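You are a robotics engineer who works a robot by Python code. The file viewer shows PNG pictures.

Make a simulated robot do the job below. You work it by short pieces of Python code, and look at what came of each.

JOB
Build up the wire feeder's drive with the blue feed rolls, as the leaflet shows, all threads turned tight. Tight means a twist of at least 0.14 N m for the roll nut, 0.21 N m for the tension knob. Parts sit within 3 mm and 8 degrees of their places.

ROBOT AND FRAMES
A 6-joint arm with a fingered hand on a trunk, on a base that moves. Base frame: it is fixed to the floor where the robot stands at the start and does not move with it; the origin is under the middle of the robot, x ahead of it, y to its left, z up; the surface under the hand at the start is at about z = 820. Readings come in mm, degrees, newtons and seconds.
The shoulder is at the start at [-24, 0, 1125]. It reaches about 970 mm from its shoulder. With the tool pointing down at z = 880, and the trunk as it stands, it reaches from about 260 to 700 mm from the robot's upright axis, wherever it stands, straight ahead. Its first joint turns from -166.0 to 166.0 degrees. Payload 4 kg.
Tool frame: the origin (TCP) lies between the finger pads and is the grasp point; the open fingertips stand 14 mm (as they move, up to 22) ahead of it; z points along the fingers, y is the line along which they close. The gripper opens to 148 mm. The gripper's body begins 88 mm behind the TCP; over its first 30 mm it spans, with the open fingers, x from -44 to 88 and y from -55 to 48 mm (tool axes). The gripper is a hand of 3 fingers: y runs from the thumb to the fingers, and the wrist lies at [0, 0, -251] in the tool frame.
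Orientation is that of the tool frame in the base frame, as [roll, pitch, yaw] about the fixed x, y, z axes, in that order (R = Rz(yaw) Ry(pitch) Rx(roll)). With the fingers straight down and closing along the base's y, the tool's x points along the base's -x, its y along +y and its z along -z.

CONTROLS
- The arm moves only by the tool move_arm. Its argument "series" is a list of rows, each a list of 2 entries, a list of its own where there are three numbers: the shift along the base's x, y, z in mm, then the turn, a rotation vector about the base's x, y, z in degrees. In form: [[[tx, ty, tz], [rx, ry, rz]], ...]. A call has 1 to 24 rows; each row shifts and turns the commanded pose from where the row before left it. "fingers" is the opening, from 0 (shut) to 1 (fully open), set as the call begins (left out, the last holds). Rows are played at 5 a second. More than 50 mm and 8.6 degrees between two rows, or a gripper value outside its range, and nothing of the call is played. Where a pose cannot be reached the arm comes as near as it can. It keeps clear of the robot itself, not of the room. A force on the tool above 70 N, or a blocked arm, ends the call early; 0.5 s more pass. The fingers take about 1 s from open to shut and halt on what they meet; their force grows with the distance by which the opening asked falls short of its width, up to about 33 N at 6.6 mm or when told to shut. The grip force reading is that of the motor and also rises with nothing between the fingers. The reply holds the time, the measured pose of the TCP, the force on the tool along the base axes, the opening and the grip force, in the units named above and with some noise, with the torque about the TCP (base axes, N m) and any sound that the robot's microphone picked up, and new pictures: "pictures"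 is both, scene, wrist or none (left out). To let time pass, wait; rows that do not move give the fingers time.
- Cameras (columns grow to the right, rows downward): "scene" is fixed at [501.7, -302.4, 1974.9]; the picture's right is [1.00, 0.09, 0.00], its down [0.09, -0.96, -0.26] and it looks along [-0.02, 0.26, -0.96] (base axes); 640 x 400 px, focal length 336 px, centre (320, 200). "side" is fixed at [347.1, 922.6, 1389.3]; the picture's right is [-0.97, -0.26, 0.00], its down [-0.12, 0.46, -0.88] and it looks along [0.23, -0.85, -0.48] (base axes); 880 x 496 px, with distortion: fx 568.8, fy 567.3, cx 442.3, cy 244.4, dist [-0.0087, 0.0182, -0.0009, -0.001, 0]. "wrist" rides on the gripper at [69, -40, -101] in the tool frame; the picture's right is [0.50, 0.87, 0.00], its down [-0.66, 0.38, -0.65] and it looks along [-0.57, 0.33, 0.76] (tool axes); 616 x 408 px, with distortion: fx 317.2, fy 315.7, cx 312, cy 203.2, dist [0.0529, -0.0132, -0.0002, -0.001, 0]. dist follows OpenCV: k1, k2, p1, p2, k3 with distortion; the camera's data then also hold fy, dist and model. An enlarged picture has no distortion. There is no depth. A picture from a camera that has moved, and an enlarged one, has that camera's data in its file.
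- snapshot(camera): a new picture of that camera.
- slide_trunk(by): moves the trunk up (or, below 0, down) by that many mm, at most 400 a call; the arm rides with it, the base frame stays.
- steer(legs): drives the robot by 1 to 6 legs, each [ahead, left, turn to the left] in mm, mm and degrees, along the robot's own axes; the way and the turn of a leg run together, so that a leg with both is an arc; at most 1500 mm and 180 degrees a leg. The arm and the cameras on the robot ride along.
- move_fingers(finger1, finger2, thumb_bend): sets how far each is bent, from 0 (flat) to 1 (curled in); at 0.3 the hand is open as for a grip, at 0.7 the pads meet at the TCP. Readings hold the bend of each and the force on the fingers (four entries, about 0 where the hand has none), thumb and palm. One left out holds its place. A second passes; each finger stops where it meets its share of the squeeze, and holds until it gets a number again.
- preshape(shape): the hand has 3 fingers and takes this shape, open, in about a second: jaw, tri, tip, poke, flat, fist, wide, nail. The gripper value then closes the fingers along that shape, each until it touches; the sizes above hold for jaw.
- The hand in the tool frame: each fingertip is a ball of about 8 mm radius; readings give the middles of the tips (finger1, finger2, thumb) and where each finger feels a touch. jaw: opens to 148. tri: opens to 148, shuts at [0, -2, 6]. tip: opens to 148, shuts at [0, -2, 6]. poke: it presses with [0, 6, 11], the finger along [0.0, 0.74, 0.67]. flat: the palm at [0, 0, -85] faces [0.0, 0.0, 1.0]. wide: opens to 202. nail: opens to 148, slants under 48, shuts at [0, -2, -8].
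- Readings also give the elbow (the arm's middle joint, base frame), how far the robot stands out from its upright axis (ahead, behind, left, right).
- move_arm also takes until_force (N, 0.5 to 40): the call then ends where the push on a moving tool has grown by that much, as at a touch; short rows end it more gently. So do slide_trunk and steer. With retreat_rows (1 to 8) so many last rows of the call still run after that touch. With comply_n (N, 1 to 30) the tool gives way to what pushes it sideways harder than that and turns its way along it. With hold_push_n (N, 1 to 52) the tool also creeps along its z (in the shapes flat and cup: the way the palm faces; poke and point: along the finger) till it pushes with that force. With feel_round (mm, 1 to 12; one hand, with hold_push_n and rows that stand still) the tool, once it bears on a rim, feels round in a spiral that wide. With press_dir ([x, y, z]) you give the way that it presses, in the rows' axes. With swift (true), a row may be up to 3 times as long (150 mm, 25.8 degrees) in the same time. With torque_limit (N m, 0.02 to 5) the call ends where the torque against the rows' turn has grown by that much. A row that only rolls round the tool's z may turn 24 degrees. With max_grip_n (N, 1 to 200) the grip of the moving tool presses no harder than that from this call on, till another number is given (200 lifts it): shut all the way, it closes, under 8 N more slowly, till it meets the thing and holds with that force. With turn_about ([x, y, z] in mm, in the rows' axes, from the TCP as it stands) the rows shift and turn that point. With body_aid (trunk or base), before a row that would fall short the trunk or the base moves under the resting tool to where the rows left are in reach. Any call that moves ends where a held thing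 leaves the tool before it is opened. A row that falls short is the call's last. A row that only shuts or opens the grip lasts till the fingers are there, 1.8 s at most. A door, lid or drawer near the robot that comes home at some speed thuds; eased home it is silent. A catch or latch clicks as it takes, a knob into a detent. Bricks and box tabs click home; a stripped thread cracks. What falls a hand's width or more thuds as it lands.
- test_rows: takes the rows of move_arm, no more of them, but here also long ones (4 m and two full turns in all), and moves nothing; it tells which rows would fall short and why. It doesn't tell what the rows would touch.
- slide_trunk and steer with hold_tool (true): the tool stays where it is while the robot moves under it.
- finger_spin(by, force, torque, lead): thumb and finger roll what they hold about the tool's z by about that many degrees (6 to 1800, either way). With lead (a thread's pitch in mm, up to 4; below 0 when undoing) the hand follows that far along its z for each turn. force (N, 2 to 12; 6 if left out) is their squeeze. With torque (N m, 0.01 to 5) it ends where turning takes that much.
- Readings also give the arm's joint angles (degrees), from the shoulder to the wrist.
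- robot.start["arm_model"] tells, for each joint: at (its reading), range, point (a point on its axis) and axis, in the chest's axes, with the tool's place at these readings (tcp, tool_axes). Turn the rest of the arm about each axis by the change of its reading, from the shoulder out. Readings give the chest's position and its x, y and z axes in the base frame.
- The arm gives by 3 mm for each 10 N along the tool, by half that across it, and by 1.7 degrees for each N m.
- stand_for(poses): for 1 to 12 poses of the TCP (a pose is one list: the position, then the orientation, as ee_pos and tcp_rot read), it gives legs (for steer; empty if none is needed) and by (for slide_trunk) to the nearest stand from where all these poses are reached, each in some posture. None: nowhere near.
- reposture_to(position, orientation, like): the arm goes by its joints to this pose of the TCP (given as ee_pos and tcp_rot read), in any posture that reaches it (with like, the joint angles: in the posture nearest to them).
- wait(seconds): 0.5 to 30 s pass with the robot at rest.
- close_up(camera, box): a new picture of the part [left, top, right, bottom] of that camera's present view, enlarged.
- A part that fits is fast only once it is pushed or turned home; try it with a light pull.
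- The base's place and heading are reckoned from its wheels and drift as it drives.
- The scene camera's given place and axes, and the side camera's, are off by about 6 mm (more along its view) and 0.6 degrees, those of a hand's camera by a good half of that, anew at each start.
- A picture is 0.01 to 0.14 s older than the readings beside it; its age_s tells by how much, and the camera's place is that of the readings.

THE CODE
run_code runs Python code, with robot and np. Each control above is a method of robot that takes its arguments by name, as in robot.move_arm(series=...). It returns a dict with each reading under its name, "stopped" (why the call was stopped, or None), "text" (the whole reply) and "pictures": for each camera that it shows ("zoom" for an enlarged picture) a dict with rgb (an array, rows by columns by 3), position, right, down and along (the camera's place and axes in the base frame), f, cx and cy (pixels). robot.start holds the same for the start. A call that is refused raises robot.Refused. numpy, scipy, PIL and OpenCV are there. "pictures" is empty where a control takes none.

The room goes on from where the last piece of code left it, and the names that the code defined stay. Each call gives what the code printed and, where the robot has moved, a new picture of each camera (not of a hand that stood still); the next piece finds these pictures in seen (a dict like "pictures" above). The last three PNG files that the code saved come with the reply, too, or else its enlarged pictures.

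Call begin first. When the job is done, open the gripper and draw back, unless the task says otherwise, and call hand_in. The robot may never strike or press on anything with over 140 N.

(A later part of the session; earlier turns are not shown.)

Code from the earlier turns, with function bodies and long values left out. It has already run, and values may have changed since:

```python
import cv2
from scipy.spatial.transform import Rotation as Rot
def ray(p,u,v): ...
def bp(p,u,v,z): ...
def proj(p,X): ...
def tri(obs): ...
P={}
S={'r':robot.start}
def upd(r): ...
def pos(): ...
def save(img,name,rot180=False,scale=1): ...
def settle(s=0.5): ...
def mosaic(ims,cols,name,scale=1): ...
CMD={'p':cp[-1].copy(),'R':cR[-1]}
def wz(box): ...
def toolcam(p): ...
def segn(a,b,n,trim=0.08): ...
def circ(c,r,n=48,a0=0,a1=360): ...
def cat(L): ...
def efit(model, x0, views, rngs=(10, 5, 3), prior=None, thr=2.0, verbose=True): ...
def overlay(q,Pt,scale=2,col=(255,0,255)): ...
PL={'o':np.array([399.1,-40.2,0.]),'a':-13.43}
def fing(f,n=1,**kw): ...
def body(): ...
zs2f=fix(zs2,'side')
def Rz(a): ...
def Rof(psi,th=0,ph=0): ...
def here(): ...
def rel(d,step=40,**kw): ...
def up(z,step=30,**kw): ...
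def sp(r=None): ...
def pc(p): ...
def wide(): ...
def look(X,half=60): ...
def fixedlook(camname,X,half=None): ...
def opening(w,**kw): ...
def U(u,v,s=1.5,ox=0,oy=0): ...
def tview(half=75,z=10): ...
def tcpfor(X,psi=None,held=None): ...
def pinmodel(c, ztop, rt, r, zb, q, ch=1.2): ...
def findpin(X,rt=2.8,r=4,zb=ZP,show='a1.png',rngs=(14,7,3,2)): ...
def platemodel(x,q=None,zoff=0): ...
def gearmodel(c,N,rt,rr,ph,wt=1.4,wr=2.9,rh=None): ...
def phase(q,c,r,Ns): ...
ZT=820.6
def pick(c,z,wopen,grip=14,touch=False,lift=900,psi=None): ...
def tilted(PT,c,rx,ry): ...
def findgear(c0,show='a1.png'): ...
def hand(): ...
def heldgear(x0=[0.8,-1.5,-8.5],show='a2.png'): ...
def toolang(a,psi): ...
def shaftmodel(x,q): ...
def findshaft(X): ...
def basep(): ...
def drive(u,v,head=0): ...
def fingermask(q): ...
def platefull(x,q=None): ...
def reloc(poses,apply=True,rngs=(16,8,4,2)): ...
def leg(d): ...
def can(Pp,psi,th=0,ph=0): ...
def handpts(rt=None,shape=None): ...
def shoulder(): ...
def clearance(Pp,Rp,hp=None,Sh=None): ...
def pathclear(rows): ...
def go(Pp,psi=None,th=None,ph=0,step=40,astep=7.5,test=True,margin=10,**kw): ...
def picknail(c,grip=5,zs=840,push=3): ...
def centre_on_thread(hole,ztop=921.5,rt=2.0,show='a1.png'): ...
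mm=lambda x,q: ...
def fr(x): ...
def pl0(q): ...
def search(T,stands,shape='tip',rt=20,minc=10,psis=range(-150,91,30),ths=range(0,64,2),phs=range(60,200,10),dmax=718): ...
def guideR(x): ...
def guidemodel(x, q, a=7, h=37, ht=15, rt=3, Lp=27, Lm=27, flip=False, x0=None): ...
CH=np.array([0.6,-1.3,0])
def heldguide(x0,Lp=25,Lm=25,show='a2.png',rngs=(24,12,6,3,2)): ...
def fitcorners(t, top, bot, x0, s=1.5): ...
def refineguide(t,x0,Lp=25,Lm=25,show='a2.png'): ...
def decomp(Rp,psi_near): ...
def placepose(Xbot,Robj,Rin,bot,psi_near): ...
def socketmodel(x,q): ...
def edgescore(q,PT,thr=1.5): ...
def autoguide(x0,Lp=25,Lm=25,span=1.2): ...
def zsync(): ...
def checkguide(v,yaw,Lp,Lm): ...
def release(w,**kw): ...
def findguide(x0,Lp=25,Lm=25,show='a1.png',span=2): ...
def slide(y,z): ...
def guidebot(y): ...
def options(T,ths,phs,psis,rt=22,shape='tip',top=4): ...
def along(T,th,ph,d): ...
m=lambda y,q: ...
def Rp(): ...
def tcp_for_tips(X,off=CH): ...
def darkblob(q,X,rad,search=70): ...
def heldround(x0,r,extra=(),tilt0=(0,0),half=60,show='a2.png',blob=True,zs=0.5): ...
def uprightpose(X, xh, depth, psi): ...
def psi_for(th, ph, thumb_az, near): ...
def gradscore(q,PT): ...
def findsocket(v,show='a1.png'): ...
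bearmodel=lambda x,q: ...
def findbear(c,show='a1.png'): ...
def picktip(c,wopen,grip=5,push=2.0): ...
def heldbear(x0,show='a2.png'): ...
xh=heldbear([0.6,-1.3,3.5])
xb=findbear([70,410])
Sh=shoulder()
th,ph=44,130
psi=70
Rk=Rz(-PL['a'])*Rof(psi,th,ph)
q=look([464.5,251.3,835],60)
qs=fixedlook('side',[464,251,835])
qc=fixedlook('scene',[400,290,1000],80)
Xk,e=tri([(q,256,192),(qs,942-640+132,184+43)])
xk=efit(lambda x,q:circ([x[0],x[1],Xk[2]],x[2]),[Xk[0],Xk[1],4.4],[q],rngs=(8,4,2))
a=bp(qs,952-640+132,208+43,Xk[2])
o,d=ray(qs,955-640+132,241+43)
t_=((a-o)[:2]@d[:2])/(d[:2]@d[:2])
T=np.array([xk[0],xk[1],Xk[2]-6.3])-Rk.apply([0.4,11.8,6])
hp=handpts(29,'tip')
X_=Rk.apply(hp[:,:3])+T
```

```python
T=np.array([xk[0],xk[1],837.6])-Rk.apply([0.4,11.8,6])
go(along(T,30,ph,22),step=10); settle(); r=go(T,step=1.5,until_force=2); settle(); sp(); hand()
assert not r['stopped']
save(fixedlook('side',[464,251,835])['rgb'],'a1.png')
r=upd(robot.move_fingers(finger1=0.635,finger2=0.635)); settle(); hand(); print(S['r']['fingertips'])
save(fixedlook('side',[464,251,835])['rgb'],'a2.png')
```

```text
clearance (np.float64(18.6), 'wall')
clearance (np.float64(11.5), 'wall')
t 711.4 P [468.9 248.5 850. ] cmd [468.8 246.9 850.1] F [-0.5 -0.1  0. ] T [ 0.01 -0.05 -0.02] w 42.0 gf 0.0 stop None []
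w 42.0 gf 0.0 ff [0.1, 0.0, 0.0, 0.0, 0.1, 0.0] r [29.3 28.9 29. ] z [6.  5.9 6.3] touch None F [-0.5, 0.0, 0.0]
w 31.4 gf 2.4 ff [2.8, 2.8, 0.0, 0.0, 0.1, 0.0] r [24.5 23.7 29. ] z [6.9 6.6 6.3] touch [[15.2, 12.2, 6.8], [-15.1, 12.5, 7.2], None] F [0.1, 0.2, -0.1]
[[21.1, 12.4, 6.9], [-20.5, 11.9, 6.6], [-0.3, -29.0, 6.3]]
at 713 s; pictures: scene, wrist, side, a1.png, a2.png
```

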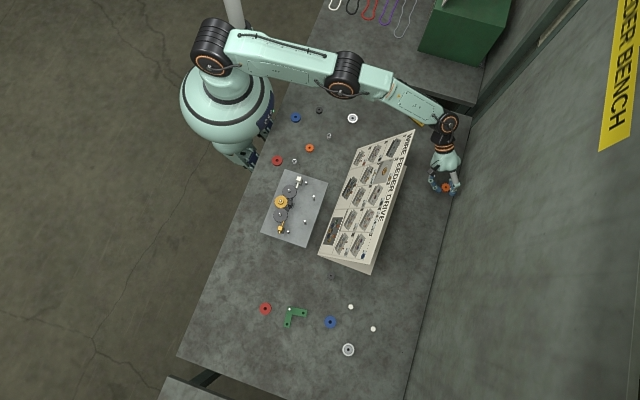

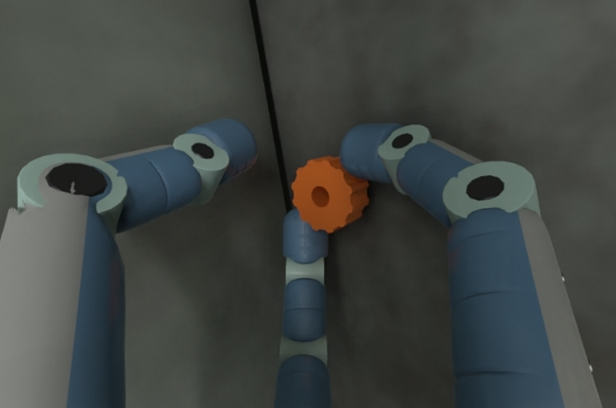

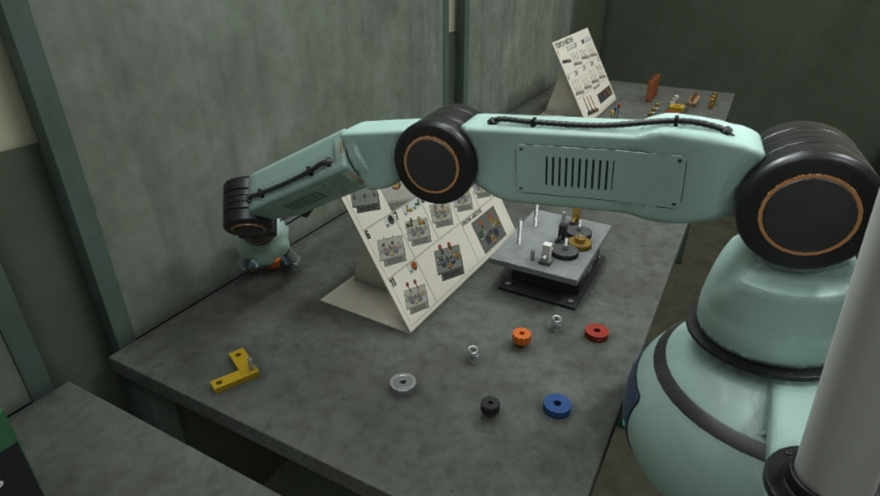

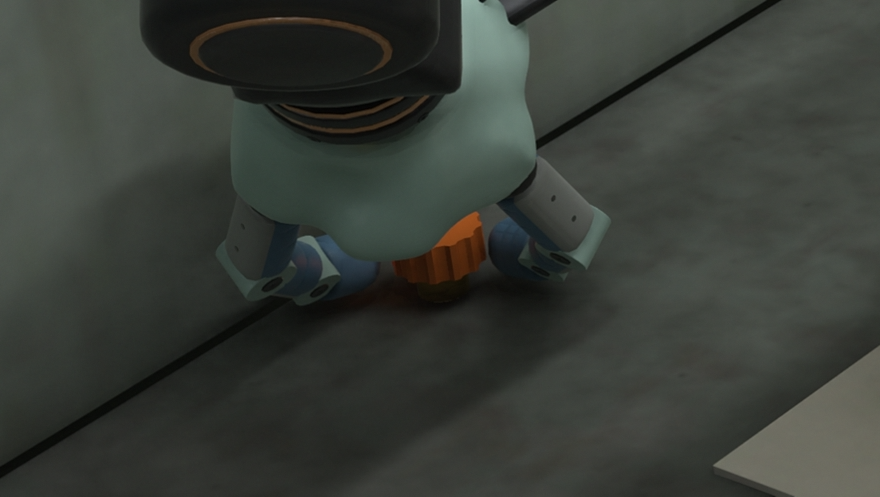

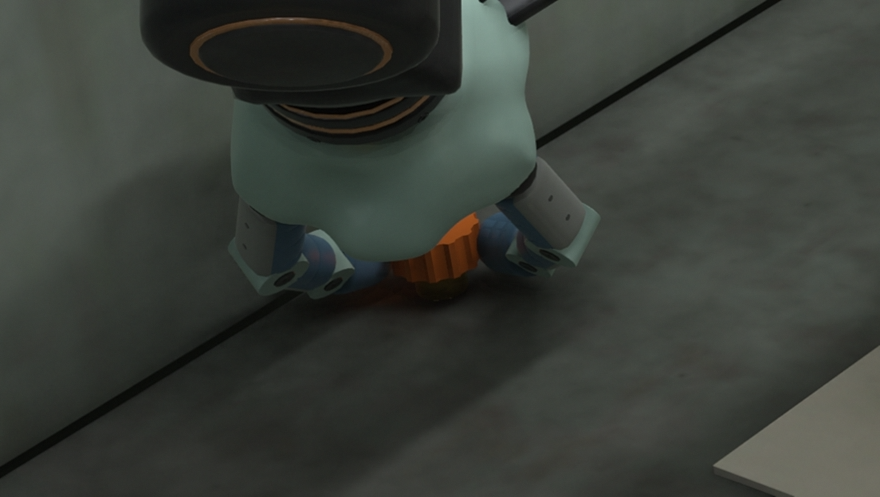

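```python
h=here(); go(h+[0,0,3],step=1); go(h+[-25,25,3],step=4); settle(); hand()
assert S['r']['finger forces'][0]>1.5
go(h+[-108,118,3],step=8); settle(); hand()
save(fixedlook('side',[358,368,835])['rgb'],'a1.png')
t=tview(70,z=5); save(t['rgb'],'a2.png')
```

```text
clearance (np.float64(11.6), 'wall')
clearance (np.float64(13.0), 'wall')
w 31.4 gf 3.0 ff [2.8, 2.8, 0.0, 0.1, 0.1, 0.0] r [24.5 23.7 29. ] z [6.9 6.6 6.3] touch [[14.7, 11.3, 6.5], [-14.4, 12.2, 5.8], None] F [-0.2, 0.8, -1.1]
w 31.4 gf 3.1 ff [2.8, 2.8, 0.1, 0.0, 0.0, 0.0] r [24.5 23.7 29. ] z [6.9 6.6 6.3] touch [[15.4, 12.0, 7.2], [-14.9, 12.4, 5.9], None] F [-0.2, 0.0, 0.3]
at 721 s; pictures: scene, wrist, side, a1.png, a2.png
```

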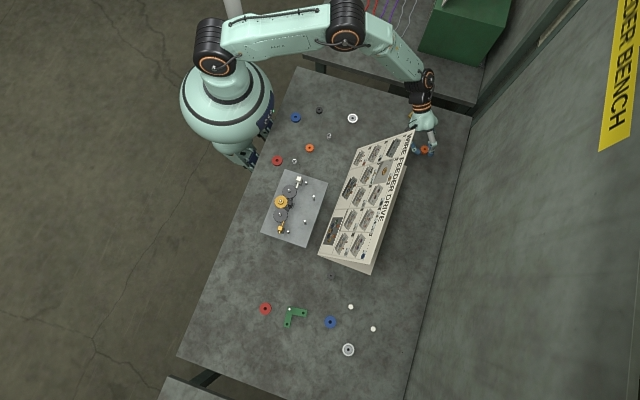

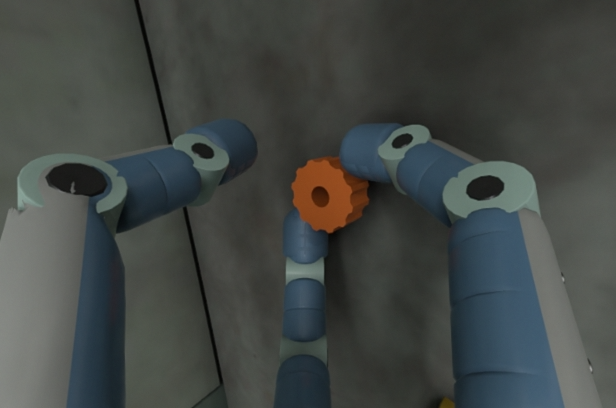

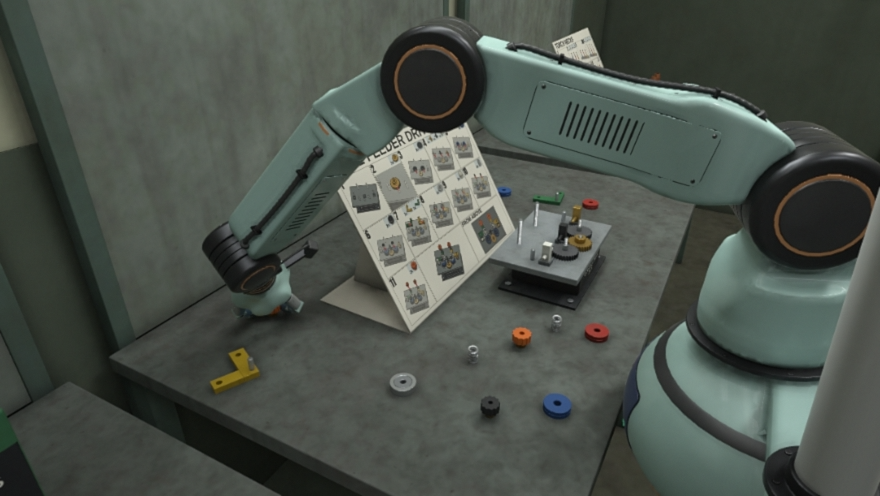

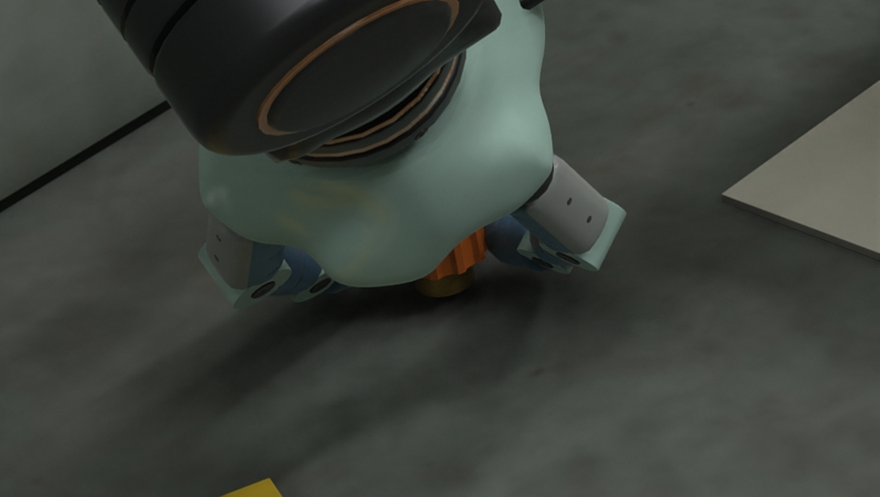

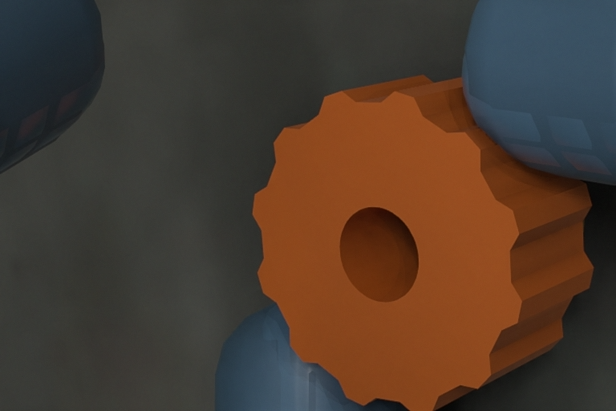

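```python
sp(); hand()
```

```text
t 720.8 P [362.6 363.3 852.7] cmd [361.2 364.5 853. ] F [-0.2 -0.   0.3] T [-0.01 -0.02  0.01] w 31.4 gf 3.1 stop None []
w 31.4 gf 3.1 ff [2.8, 2.8, 0.1, 0.0, 0.0, 0.0] r [24.5 23.7 29. ] z [6.9 6.6 6.3] touch [[15.4, 12.0, 7.2], [-14.9, 12.4, 5.9], None] F [-0.2, 0.0, 0.3]
at 721 s; pictures: none, as the robot has not moved
```

```python
r=rel([0,0,-7],step=0.7,until_force=1.5,quiet=True); settle(); sp(); hand()
upd(robot.move_fingers(finger1=0.58,finger2=0.58)); settle(); hand()
CMD['p']=pos(); CMD['var']=np.array([.7,.7,.7])
q=look([358,368,835],70); save(q['rgb'],'a1.png')
q=fixedlook('side',[358,368,835]); save(q['rgb'],'a2.png')
```

```text
t 723.4 P [360.5 363.3 850.5] cmd [361.2 364.5 849.5] F [ 0.7  0.2 -0.1] T [-0.   -0.04  0.  ] w 30.6 gf 3.3 stop None []
w 30.6 gf 3.3 ff [3.0, 3.0, 0.0, 0.0, 0.0, 0.0] r [24.8 23.7 29. ] z [5.9 6.6 6.3] touch [[15.1, 11.7, 7.2], [-14.7, 11.9, 6.6], None] F [0.7, 0.0, -0.1]
w 38.3 gf 0.0 ff [0.0, 0.0, 0.0, 0.0, 0.1, 0.1] r [32.3 31.3 29. ] z [6.  6.  6.3] touch None F [-0.3, 0.1, 0.3]
at 725 s; pictures: scene, wrist, side, a1.png, a2.png
```

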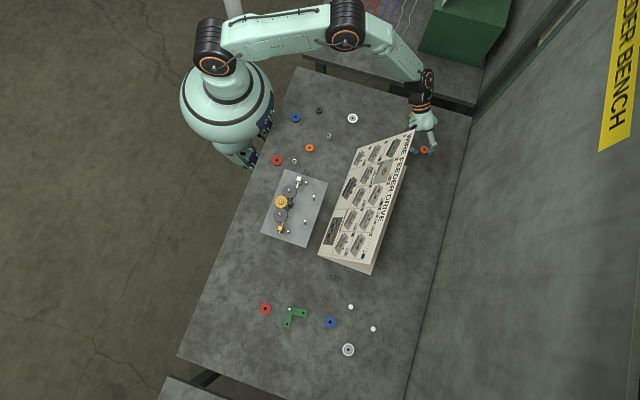

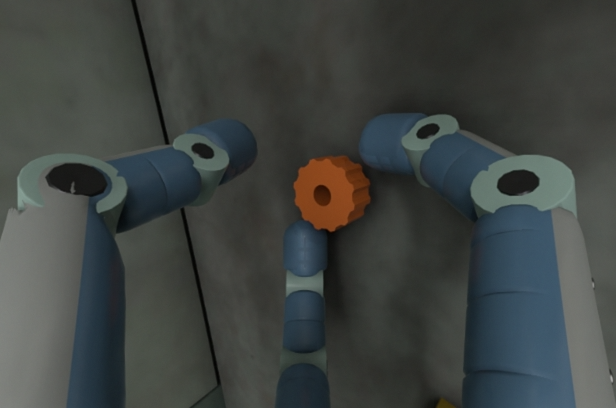

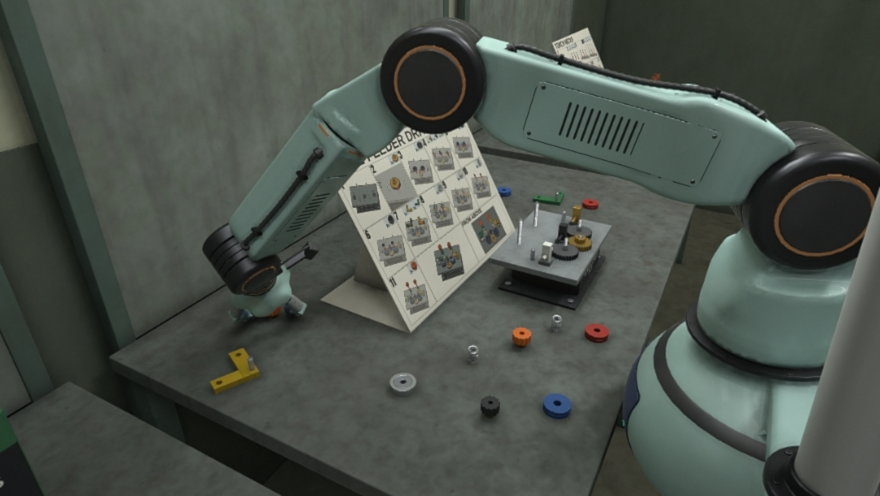

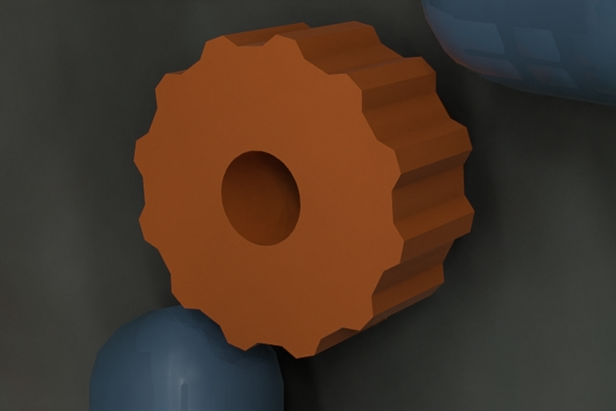

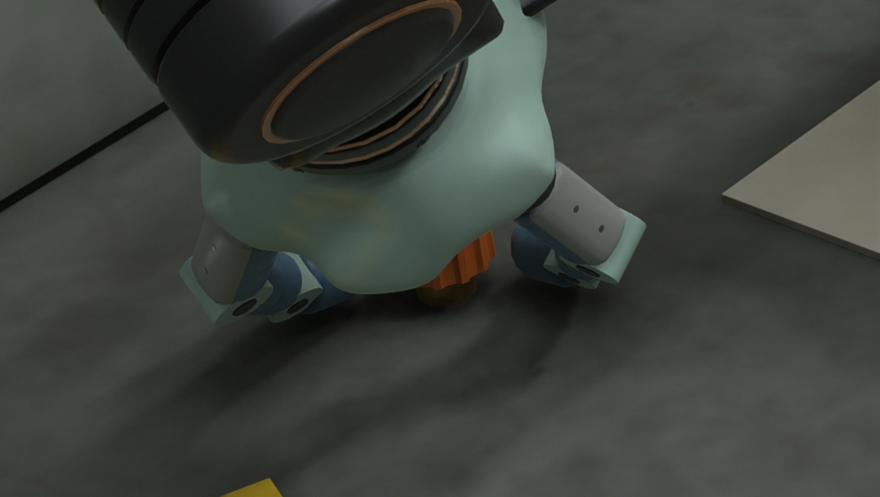

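```python
q=look([358,368,840],70); c=darkblob(q,[358,368,843],4.4,search=150); print('hole',c)
T=along(here(),30,130,50); print(T)
go(T,step=12)
rel([0,0,25],step=15); settle(); sp(); print(S['psi'],S['lean'])
for psi in (70,40,10,-20):
    print(psi,can([c[0],c[1],842.5],psi),'|',can([c[0],c[1],900],psi), clearance(np.array([c[0],c[1],842.5]),Rz(-PL['a'])*Rof(psi)))
K2=c
```

```text
hole [357.15 381.83 843.  ]
[344.38 382.57 893.8 ]
t 727.9 P [344.9 383.8 919.3] cmd [345.1 383.3 918.8] F [ 0.5  0.  -0.2] T [ 0.02 -0.01  0.01] w 38.3 gf 0.0 stop None []
70 [-28.28  33.71]
70 every row is in reach | every row is in reach (np.float64(36.7), 'fore')
40 every row is in reach | every row is in reach (np.float64(36.7), 'fore')
10 every row is in reach | every row is in reach (np.float64(36.7), 'fore')
-20 every row is in reach | every row is in reach (np.float64(36.7), 'fore')
at 728 s; pictures: scene, wrist, side, 1045_zoom.png
```

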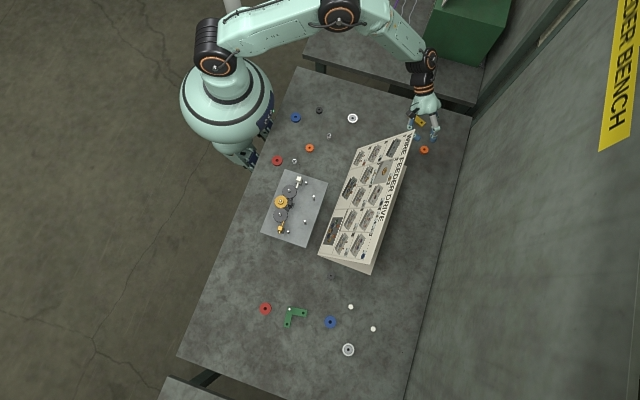

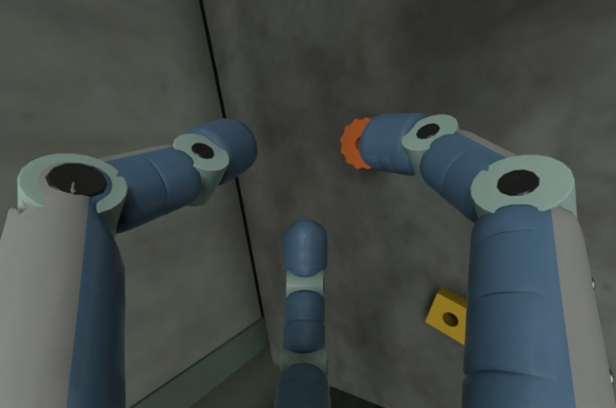

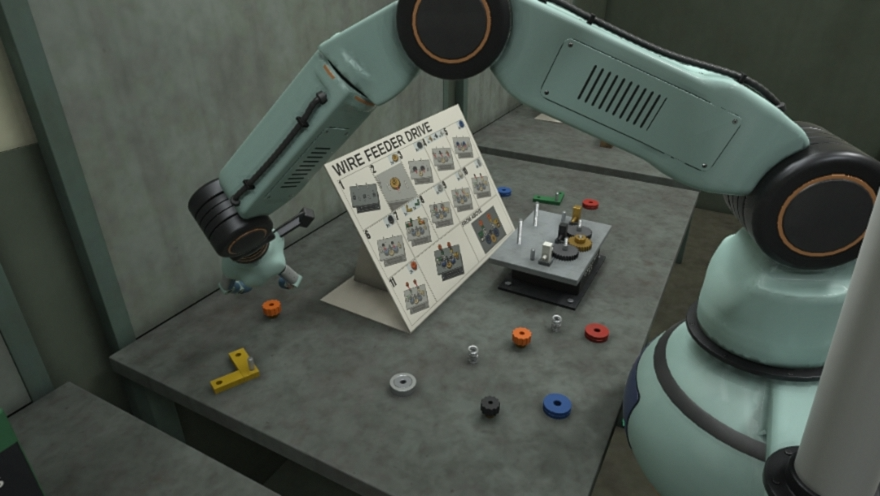

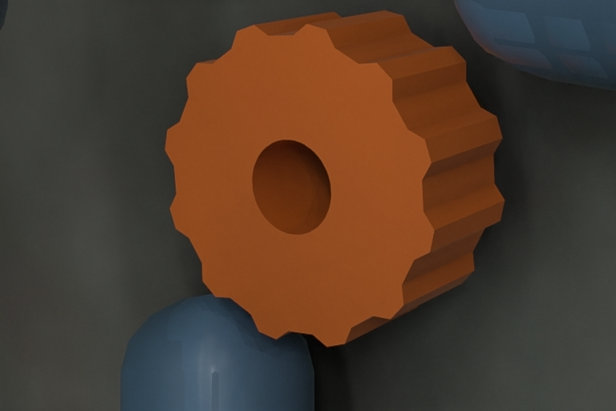

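```python
print('bp',bp(q,290,187,843))
upd(robot.preshape(shape='tip')); opening(50)
go([357,372,875],psi=40,th=0,ph=0,step=15,astep=5); settle(); sp()
q=look([358,368,840],60)
def findhole(c,r,z,q=None,show='a1.png',rad=4,half=60):
    q=q or look([c[0],c[1],z],half)
    cand=[(gradscore(q,circ([c[0]+a,c[1]+b,z],r,30)).sum(),a,b) for a in np.arange(-rad,rad+.1,.33) for b in np.arange(-rad,rad+.1,.33)]
    _,a,b=max(cand); m=lambda x,q:circ([x[0],x[1],z],r,50)
    x=efit(m,[c[0]+a,c[1]+b],[q],rngs=(6,4,2),thr=0.8)
    if show: save(overlay(q,m(x,q)[0],1),show)
    return x
K2=findhole([358,368],4.41,843,q,rad=6)
```

```text
bp [357.51 366.15 843.  ]
t 735.2 P [357.1 373.2 876.1] cmd [357.  372.3 875.3] F [-0.3 -0.1 -0.1] T [ 0.01 -0.02  0.  ] w 49.5 gf 0.1 stop None []
fit [357.88 366.94] n 50 of 50 med 0.35 inl 1.0
at 735 s; pictures: scene, wrist, side, a1.png
```

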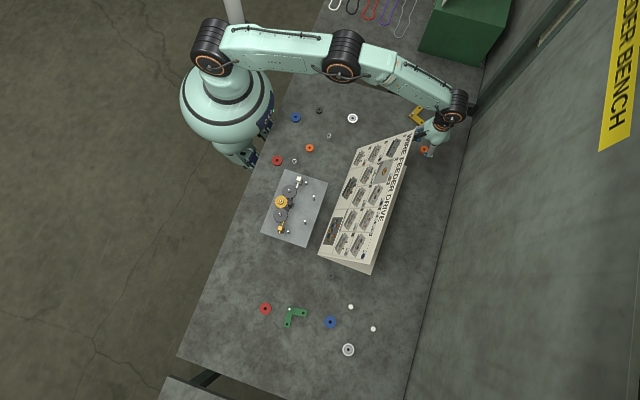

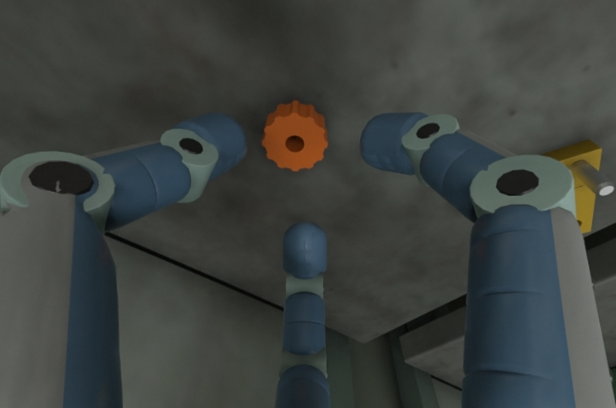

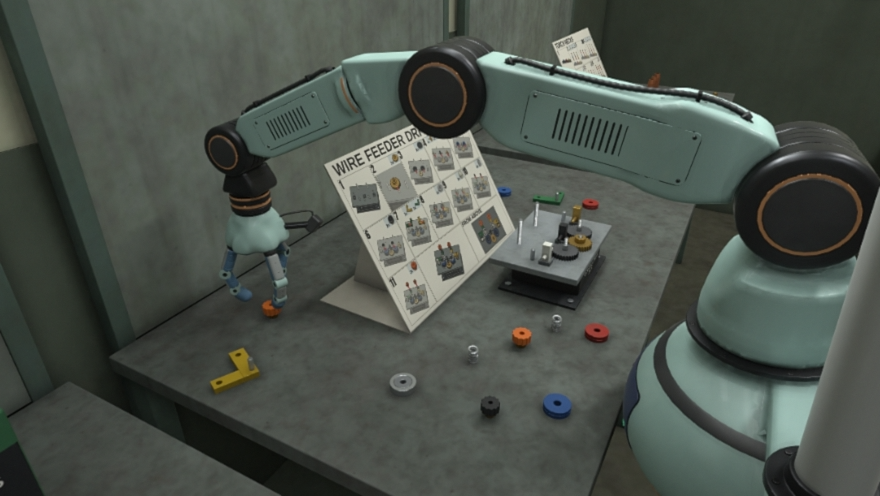

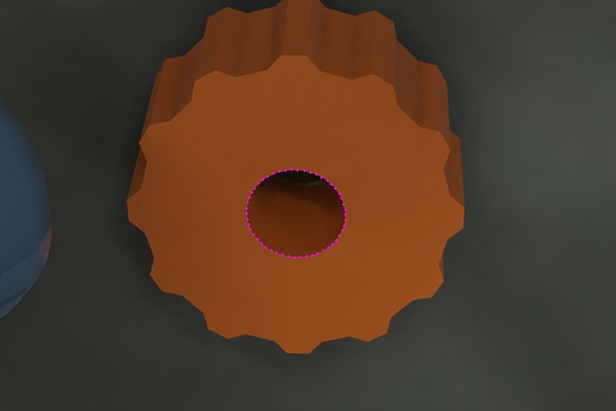

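```python
opening(42)
go(tcpfor([K2[0],K2[1],860],psi=55,held=CH),psi=55,step=10); 
r=rel([0,0,842.5-here()[2]],step=2,until_force=3); settle(); sp()
fing(0,n=4,max_grip_n=6); hand()
rel([0,0,10],step=2); settle(1); hand(); sp()
xh=heldround([CH[0],CH[1],-0.5],4.41,blob=False)
```

```text
t 740.2 P [358.6 369.4 843.4] cmd [358.1 368.6 842.6] F [0.1 0.6 1.1] T [-0.01 -0.02 -0.02] w 41.0 gf 0.0 stop None []
w 25.2 gf 6.0 ff [5.2, 5.4, 0.0, 0.0, 5.5, 0.0] r [21.8 21.  19.5] z [4.7 5.5 6.2] touch [[12.5, 8.0, 4.7], [-13.5, 7.9, 6.1], [1.0, -12.9, 5.8]] F [-1.0, 0.2, -0.3]
w 25.2 gf 6.0 ff [5.1, 5.4, 0.0, 0.0, 5.5, 0.1] r [21.8 21.  19.5] z [4.7 5.5 6.2] touch [[13.1, 8.9, 4.5], [-12.8, 6.5, 5.8], [0.6, -13.1, 6.4]] F [0.5, -0.3, 0.2]
t 744.3 P [358.2 368.2 853.5] cmd [358.1 368.6 852.8] F [ 0.6 -0.2  0.2] T [ 0.02 -0.01  0.01] w 25.2 gf 6.0 stop None []
fit [ 0.46  1.26 -0.79 -0.62 -0.62] n 65 of 60 med 0.06 inl 1.0
at 744 s; pictures: scene, wrist, side, a2.png
```

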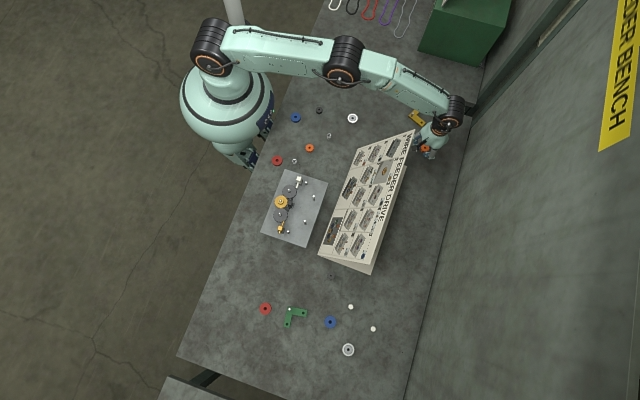

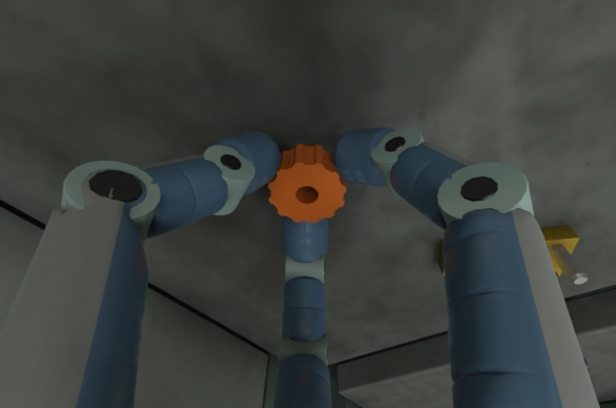

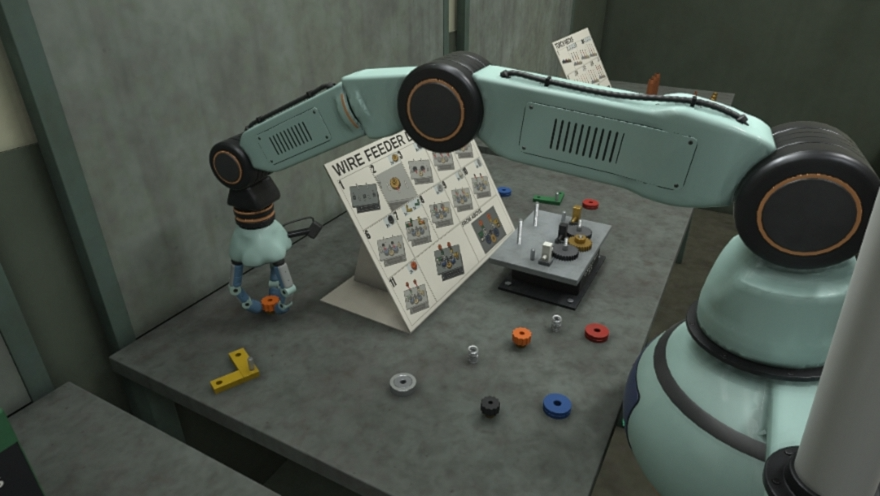

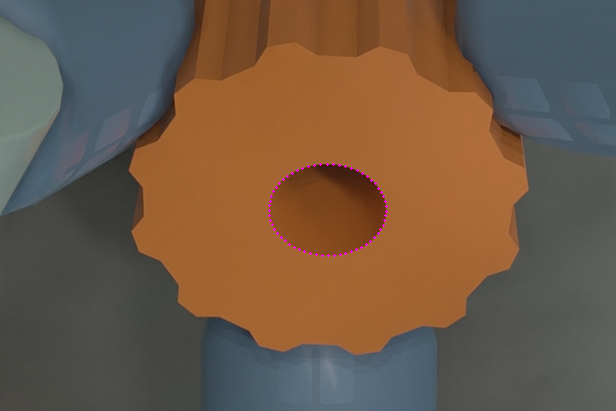

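```python
up(905,step=20)
go([330,440,905],step=30); go([-10,470,905],step=40); go([-10,470,850],step=15); settle()
xh=heldround(xh[:3],4.41,blob=False)
r=rel([0,0,-12],step=1.0,until_force=2,quiet=True); settle(); sp(); hand(); zsync()
```

```text
fit [ 0.18  1.49 -0.8  -0.19 -0.19] n 65 of 60 med 0.05 inl 1.0
t 753.6 P [ -9.4 469.2 842.4] cmd [ -9.6 469.8 842.7] F [-0.1 -0.2  0. ] T [ 0.01 -0.05 -0.01] w 25.4 gf 5.6 stop None []
w 25.4 gf 5.6 ff [5.2, 5.2, 0.1, 0.0, 5.2, 0.1] r [20.6 21.1 19.5] z [5.7 6.5 6.2] touch [[12.8, 8.9, 5.3], [-13.8, 7.7, 6.0], [1.3, -13.5, 6.0]] F [-0.2, -0.2, 0.0]
at 754 s; pictures: scene, wrist, side, a2.png
```

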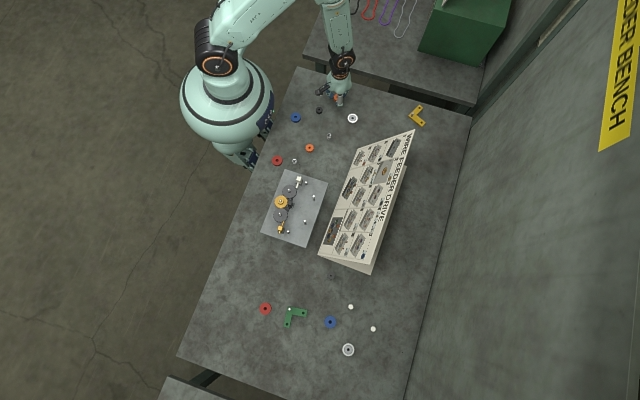

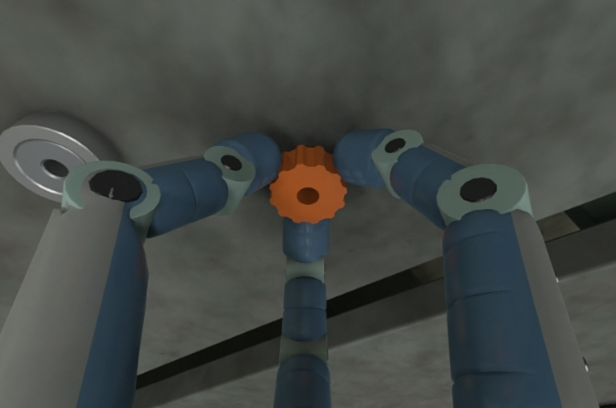

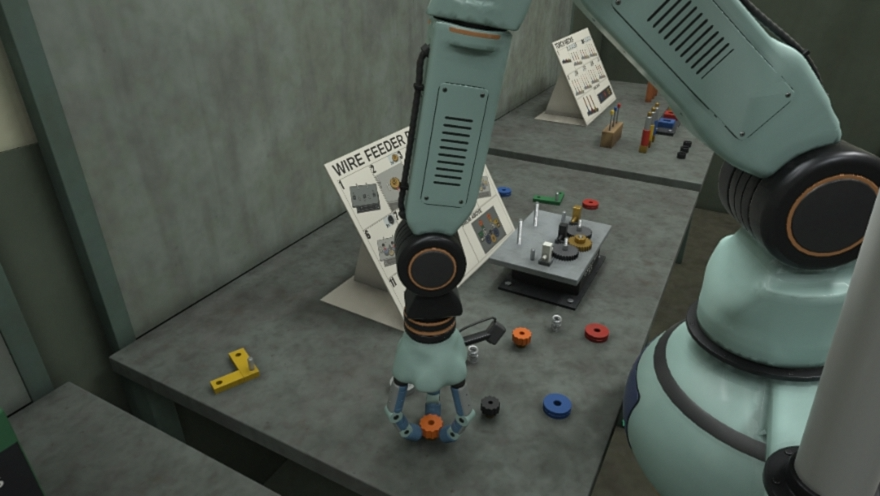

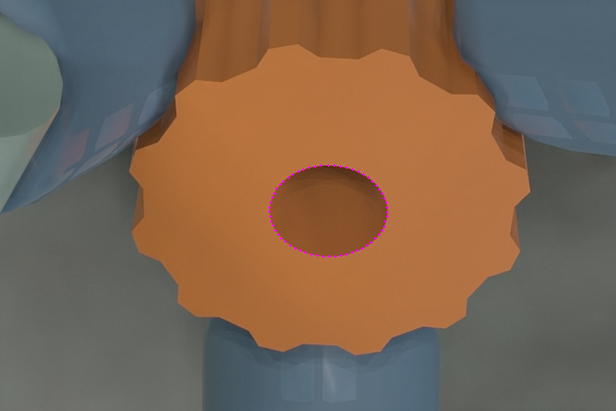

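```python
release(38); up(900,step=15); settle()
K2=findhole([-10,470],4.41,843,rad=5); P['knob2']=np.array([*K2,843])
opening(100)
go([290,480,930],psi=55,step=40); settle()
qa=look([300,505,830],110)
go([300,490,930],psi=-20,step=40); settle()
qb=look([300,505,830],110)
save(qa['rgb'],'a1.png'); save(qb['rgb'],'a2.png')
```

```text
t 755.1 P [ -9.4 469.2 842.4] cmd [ -9.4 469.2 842.4] F [ 0.3 -0.3 -0.2] T [ 0.02  0.06 -0.01] w 38.4 gf 0.1 stop None []
fit [ -9.9  470.64] n 50 of 50 med 0.21 inl 1.0
at 764 s; pictures: scene, wrist, side, a1.png, a2.png
```

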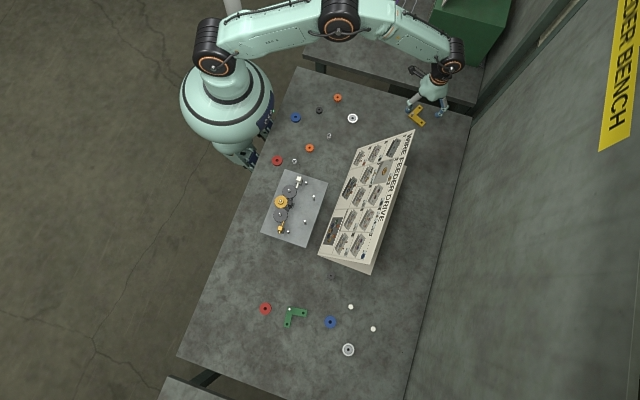

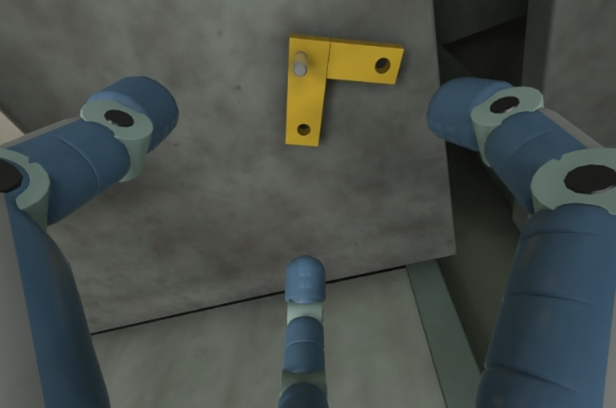

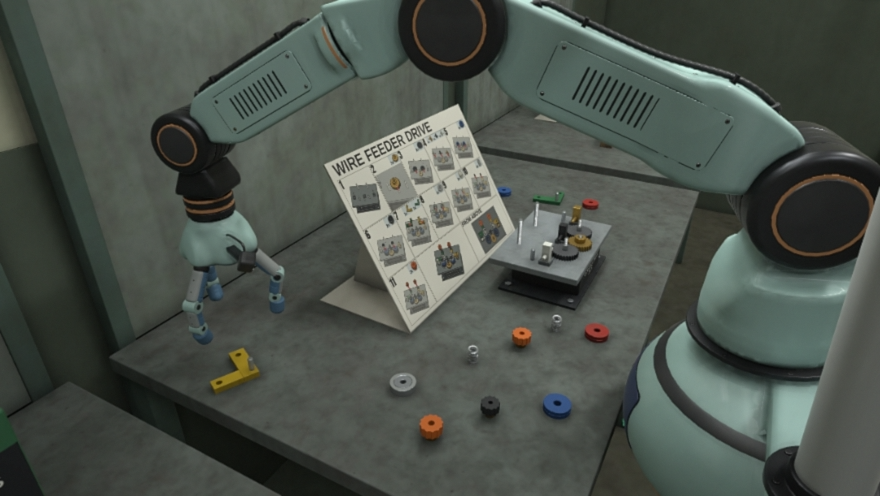

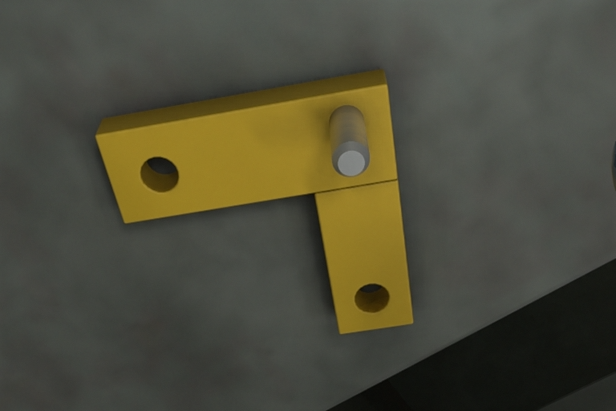

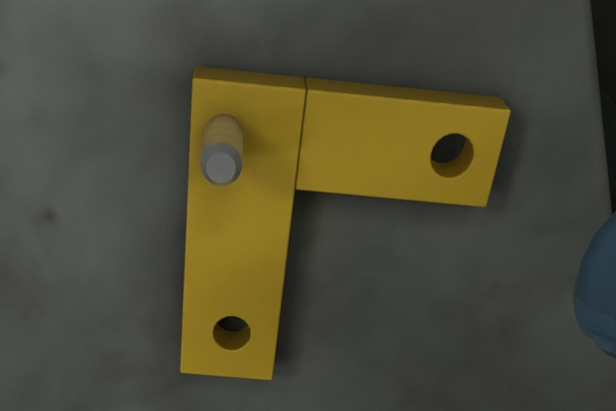

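```python
pairs={'l1out':((96,135),(180,373)),'l1in':((125,223),(272,379)),'corner':((387,84),(192,78)),'seam':((398,180),(306,89)),'junc':((314,193),(296,189)),'l2out':((413,323),(511,110)),'l2in':((340,334),(486,206)),'h2':((160,174),(232,332)),'h1':((372,297),(452,155)),'pin':((350,162),(221,167))}
Y={}
for k,(a,b) in pairs.items():
    X,e=tri([(qa,*a),(qb,*b)]); Y[k]=X; print(k,X,e)
ex=Y['l1out']-Y['corner']; ex[2]=0; ex/=np.linalg.norm(ex); ey=np.array([-ex[1],ex[0],0]); print(np.degrees(np.arctan2(ex[1],ex[0])))
for k in Y: d=Y[k]-Y['h2']; print(k,round(d@ex,2),round(d@ey,2),round(Y[k][2],2))
```

```text
l1out [329.28 463.   829.31] [[0.2, -0.3], [0.1, 0.3]]
l1in [339.25 483.8  828.49] [[0.7, -0.8], [0.4, 0.9]]
corner [268.75 491.28 828.9 ] [[1.1, -1.0], [0.7, 1.6]]
seam [278.35 512.14 829.27] [[1.1, -1.1], [0.8, 1.8]]
junc [296.84 504.   828.12] [[0.9, -0.9], [0.6, 1.3]]
l2out [296.43 550.39 828.5 ] [[0.8, -0.8], [0.5, 1.5]]
l2in [314.23 542.03 828.71] [[0.9, -1.0], [0.6, 1.6]]
h2 [323.81 478.93 828.38] [[0.7, -0.8], [0.4, 0.9]]
h1 [301.17 537.25 828.2 ] [[0.7, -0.7], [0.5, 1.2]]
pin [280.95 493.44 849.02] [[1.1, -1.1], [0.8, 1.7]]
-25.037781171334306
l1out 11.7 -12.11 829.31
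l1in 11.93 10.95 828.49
corner -55.12 -12.11 828.9
seam -55.25 10.85 829.27
junc -35.05 11.3 828.12
l2out -55.06 53.15 828.5
l2in -35.39 53.11 828.71
h2 0.0 0.0 828.38
h1 -45.2 43.25 828.2
pin -44.98 -5.0 849.02
at 764 s; pictures: none, as the robot has not moved
```

```python
AG=dict(x0=-55.1,x1=11.9,y0=-12.0,y1=11.0,x2=-35.1,y2=53.2,h1=(-45.1,43.25),r1=4.6,r2=4.3,pin=(-45.0,-5.0),ph=20.5,rt=2.6,rp=4.5)
def armlocal(m=1,pin=True,g=None):
    g=g or AG
    # origin: pin foot on the top face; X along leg 2 (plate +u), Y = plate +v ; m=1 yellow(right), m=-1 green(left)
    f=lambda x,y,z=0:np.array([y-g['pin'][1],-m*(x-g['pin'][0]),z])
    C=[f(g['x0'],g['y0']),f(g['x1'],g['y0']),f(g['x1'],g['y1']),f(g['x2'],g['y1']),f(g['x2'],g['y2']),f(g['x0'],g['y2'])]
    L=[segn(C[i],C[(i+1)%6],int(np.linalg.norm(C[i]-C[(i+1)%6])/2)) for i in range(6)]
    L+=[circ(f(0,0),g['r2'],30),circ(f(*g['h1']),g['r1'],30)]
    if pin: L+=[circ([0,0,g['ph']],g['rt'],24)]
    return cat(L),f(0,0),f(*g['h1'])
def xf(PT,c,R): return R.apply(PT[0])+np.array(c),R.apply(PT[1])
opening(40)
go([281,493,885],psi=-55,step=20); settle()
q=look([296,500,832],125); q['mask']=fingermask(q)
def m(x,q):
    g=dict(AG); g.update(r1=x[4],r2=x[5],ph=x[6],rt=x[7]); return xf(armlocal(1,g=g)[0],[x[0],x[1],829.6],Rz(x[2]))
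x=efit(m,[280.9,493.4,65,0,4.6,4.3,20.5,2.6],[q],rngs=(12,6,3,2),prior=[9,9,9,1,2,2,3,2])
save(overlay(q,m(x,q)[0],1),'a1.png')
```

```text
fit [284.01 488.54  80.17   0.     4.6    4.3   10.95   3.04] n 30 of 214 med 0.07 inl 0.93
at 768 s; pictures: scene, wrist, side, a1.png
```

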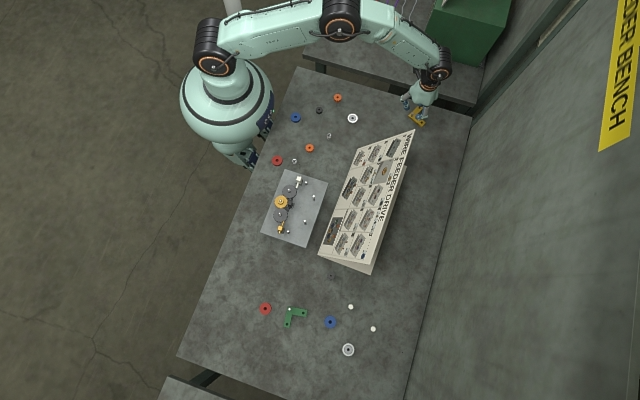

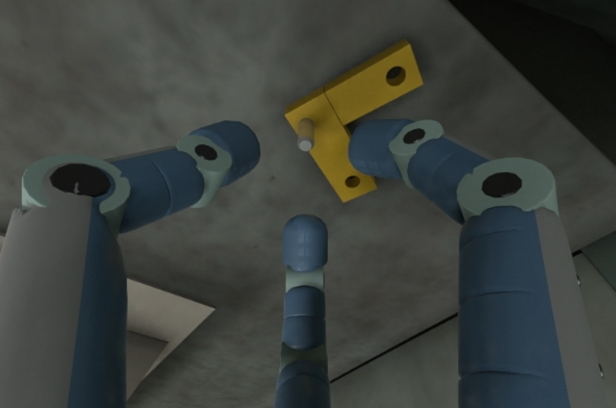

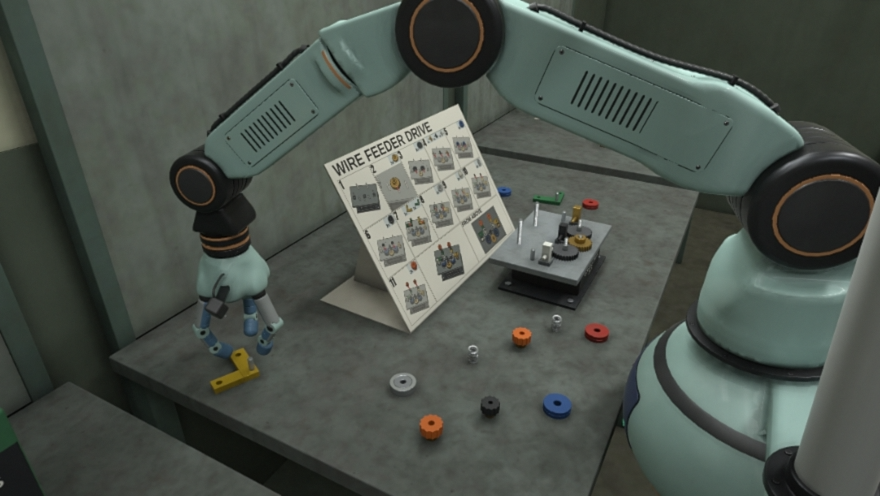

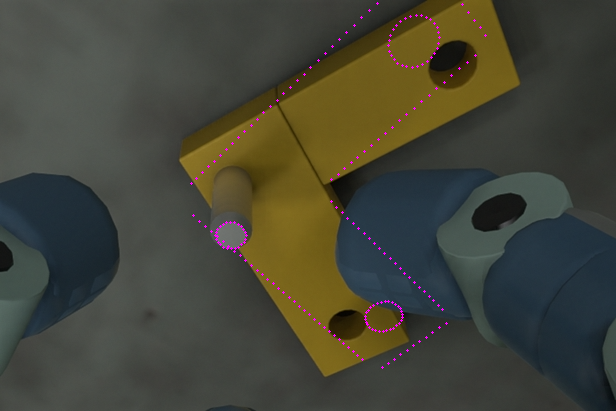

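```python
q['mask']=None
x=efit(m,[280.9,493.4,65,0,4.6,4.3,20.5,2.6],[q],rngs=(10,6,3,2),prior=[9,9,9,1,2,2,3,2],thr=1.0)
save(overlay(q,m(x,q)[0],1),'a1.png')
```

```text
fit [280.82 493.35  65.14  -0.     4.48   4.47  20.74   2.82] n 203 of 214 med 0.22 inl 0.96
at 768 s; pictures: a1.png
```

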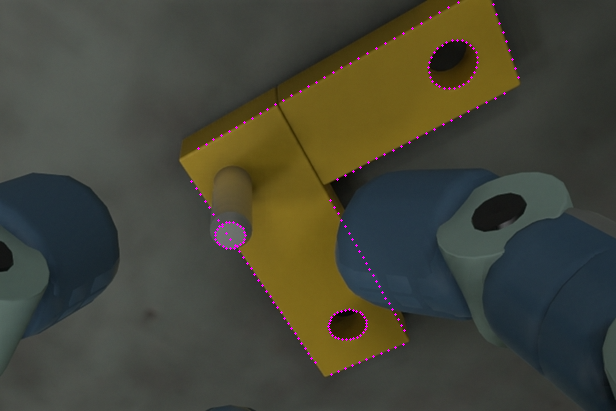

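```python
AG.update(r1=4.48,r2=4.48,ph=20.8,rt=2.82,rp=4.0)
def bluemask(q):
    hsv=cv2.cvtColor(np.ascontiguousarray(q['rgb']),cv2.COLOR_RGB2HSV)
    b=(hsv[...,0]>95)&(hsv[...,0]<115)&(hsv[...,1]>60)
    b=cv2.morphologyEx(b.astype(np.uint8),cv2.MORPH_OPEN,np.ones((5,5),np.uint8))
    return cv2.dilate(b,np.ones((9,9),np.uint8))>0
def armR(x): return Rot.from_rotvec([x[3],x[4],0],degrees=True)*Rz(x[5])*Rot.from_euler('x',180,degrees=True)
def heldarm(x0,mm=1,show='a2.png',rngs=(10,6,3,2),half=170,t=None):
    if t is None:
        c=proj(toolcam(robot.start['pictures']['wrist']),xf(armlocal(mm)[0],x0[:3],armR(x0))[0]); c=(c.min(0)+c.max(0))/2; hh=half*408/616
        c=np.clip(c,[half,hh],[616-half,408-hh]); t=toolcam(wz([c[0]-half,c[1]-hh,c[0]+half,c[1]+hh]))
    t['mask']=bluemask(t)
    f=lambda x,q:xf(armlocal(mm)[0],x[:3],armR(x))
    x=efit(f,x0,[t],rngs=rngs,prior=[9,9,9,9,9,9],thr=1.0)
    if show: save(overlay(t,f(x,t)[0],1),show)
    return x
def arm_in_tool(c,yaw,z=829.6):
    R=Rp().inv()*Rz(yaw); p=Rp().inv().apply(np.array([c[0],c[1],z])-here()); M=(R*Rot.from_euler('x',180,degrees=True).inv()); v=M.as_rotvec(degrees=True)
    a=M.apply([1,0,0]); return np.array([*p,0,0,np.degrees(np.arctan2(a[1],a[0]))])
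YA=x[:3].copy()
opening(22)
go(tcpfor([YA[0],YA[1],860],held=CH),step=10); settle()
r=rel([0,0,846.5-here()[2]],step=2,until_force=3); settle(); sp()
fing(0,n=4,max_grip_n=20); hand(); sp()
xa0=heldarm(arm_in_tool(YA,YA[2]),show='a1.png')
rel([0,0,8],step=2); settle(.5); hand(); sp()
xa=heldarm(xa0)
for i in range(3):
    settle(2); xa=heldarm(xa)
hand()
```

```text
t 772.8 P [283.4 493.1 846.2] cmd [282.4 492.8 846.4] F [0.2 1.  0.1] T [ 0.01 -0.01  0.02] w 22.0 gf 0.0 stop None []
w 4.6 gf 13.7 ff [12.2, 12.7, 0.1, 0.0, 12.3, 0.0] r [10.3 11.1  6.8] z [4.1 4.2 5.5] touch [[3.7, 4.4, 5.7], [-4.5, 3.2, 5.3], [0.6, -1.9, 5.5]] F [-0.9, 0.7, 0.2]
t 774.4 P [283.4 493.2 846. ] cmd [282.4 492.8 846.4] F [-1.   0.5  0.2] T [ 0.02 -0.03  0.  ] w 4.6 gf 13.7 stop None []
fit [-0.    2.09 17.24  0.17 -1.19 29.19] n 157 of 214 med 0.14 inl 0.99
w 5.0 gf 19.7 ff [17.8, 18.1, 0.0, 0.0, 16.2, 0.0] r [8.8 8.7 6.8] z [5.2 4.8 5.5] touch [[2.9, 4.0, 5.1], [-3.7, 3.1, 5.1], [0.8, -1.6, 5.1]] F [0.1, -0.5, -0.1]
t 776.3 P [282.4 492.2 854.3] cmd [282.4 492.7 854.4] F [ 0.2 -0.5 -0.1] T [-0.03  0.02 -0.03] w 5.0 gf 19.7 stop None []
fit [-0.08  2.2  17.41  3.09 -1.81 29.56] n 158 of 214 med 0.13 inl 0.94
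fit [ 0.    1.87 15.88  3.5  -0.96 28.55] n 159 of 214 med 0.21 inl 0.94
fit [-0.04  1.93 15.81  3.63 -0.93 28.86] n 159 of 214 med 0.21 inl 0.94
fit [-0.03  1.93 15.74  3.68 -0.99 29.2 ] n 156 of 214 med 0.2 inl 0.94
w 4.2 gf 19.7 ff [19.8, 20.1, 0.1, 0.1, 14.2, 0.0] r [10.5 10.2  5.7] z [5.2 4.8 4.8] touch [[3.2, 3.4, 5.1], [-3.6, 3.9, 5.0], [-0.2, -0.9, 4.7]] F [0.9, -0.3, -1.0]
at 782 s; pictures: scene, wrist, side, a1.png, a2.png
```

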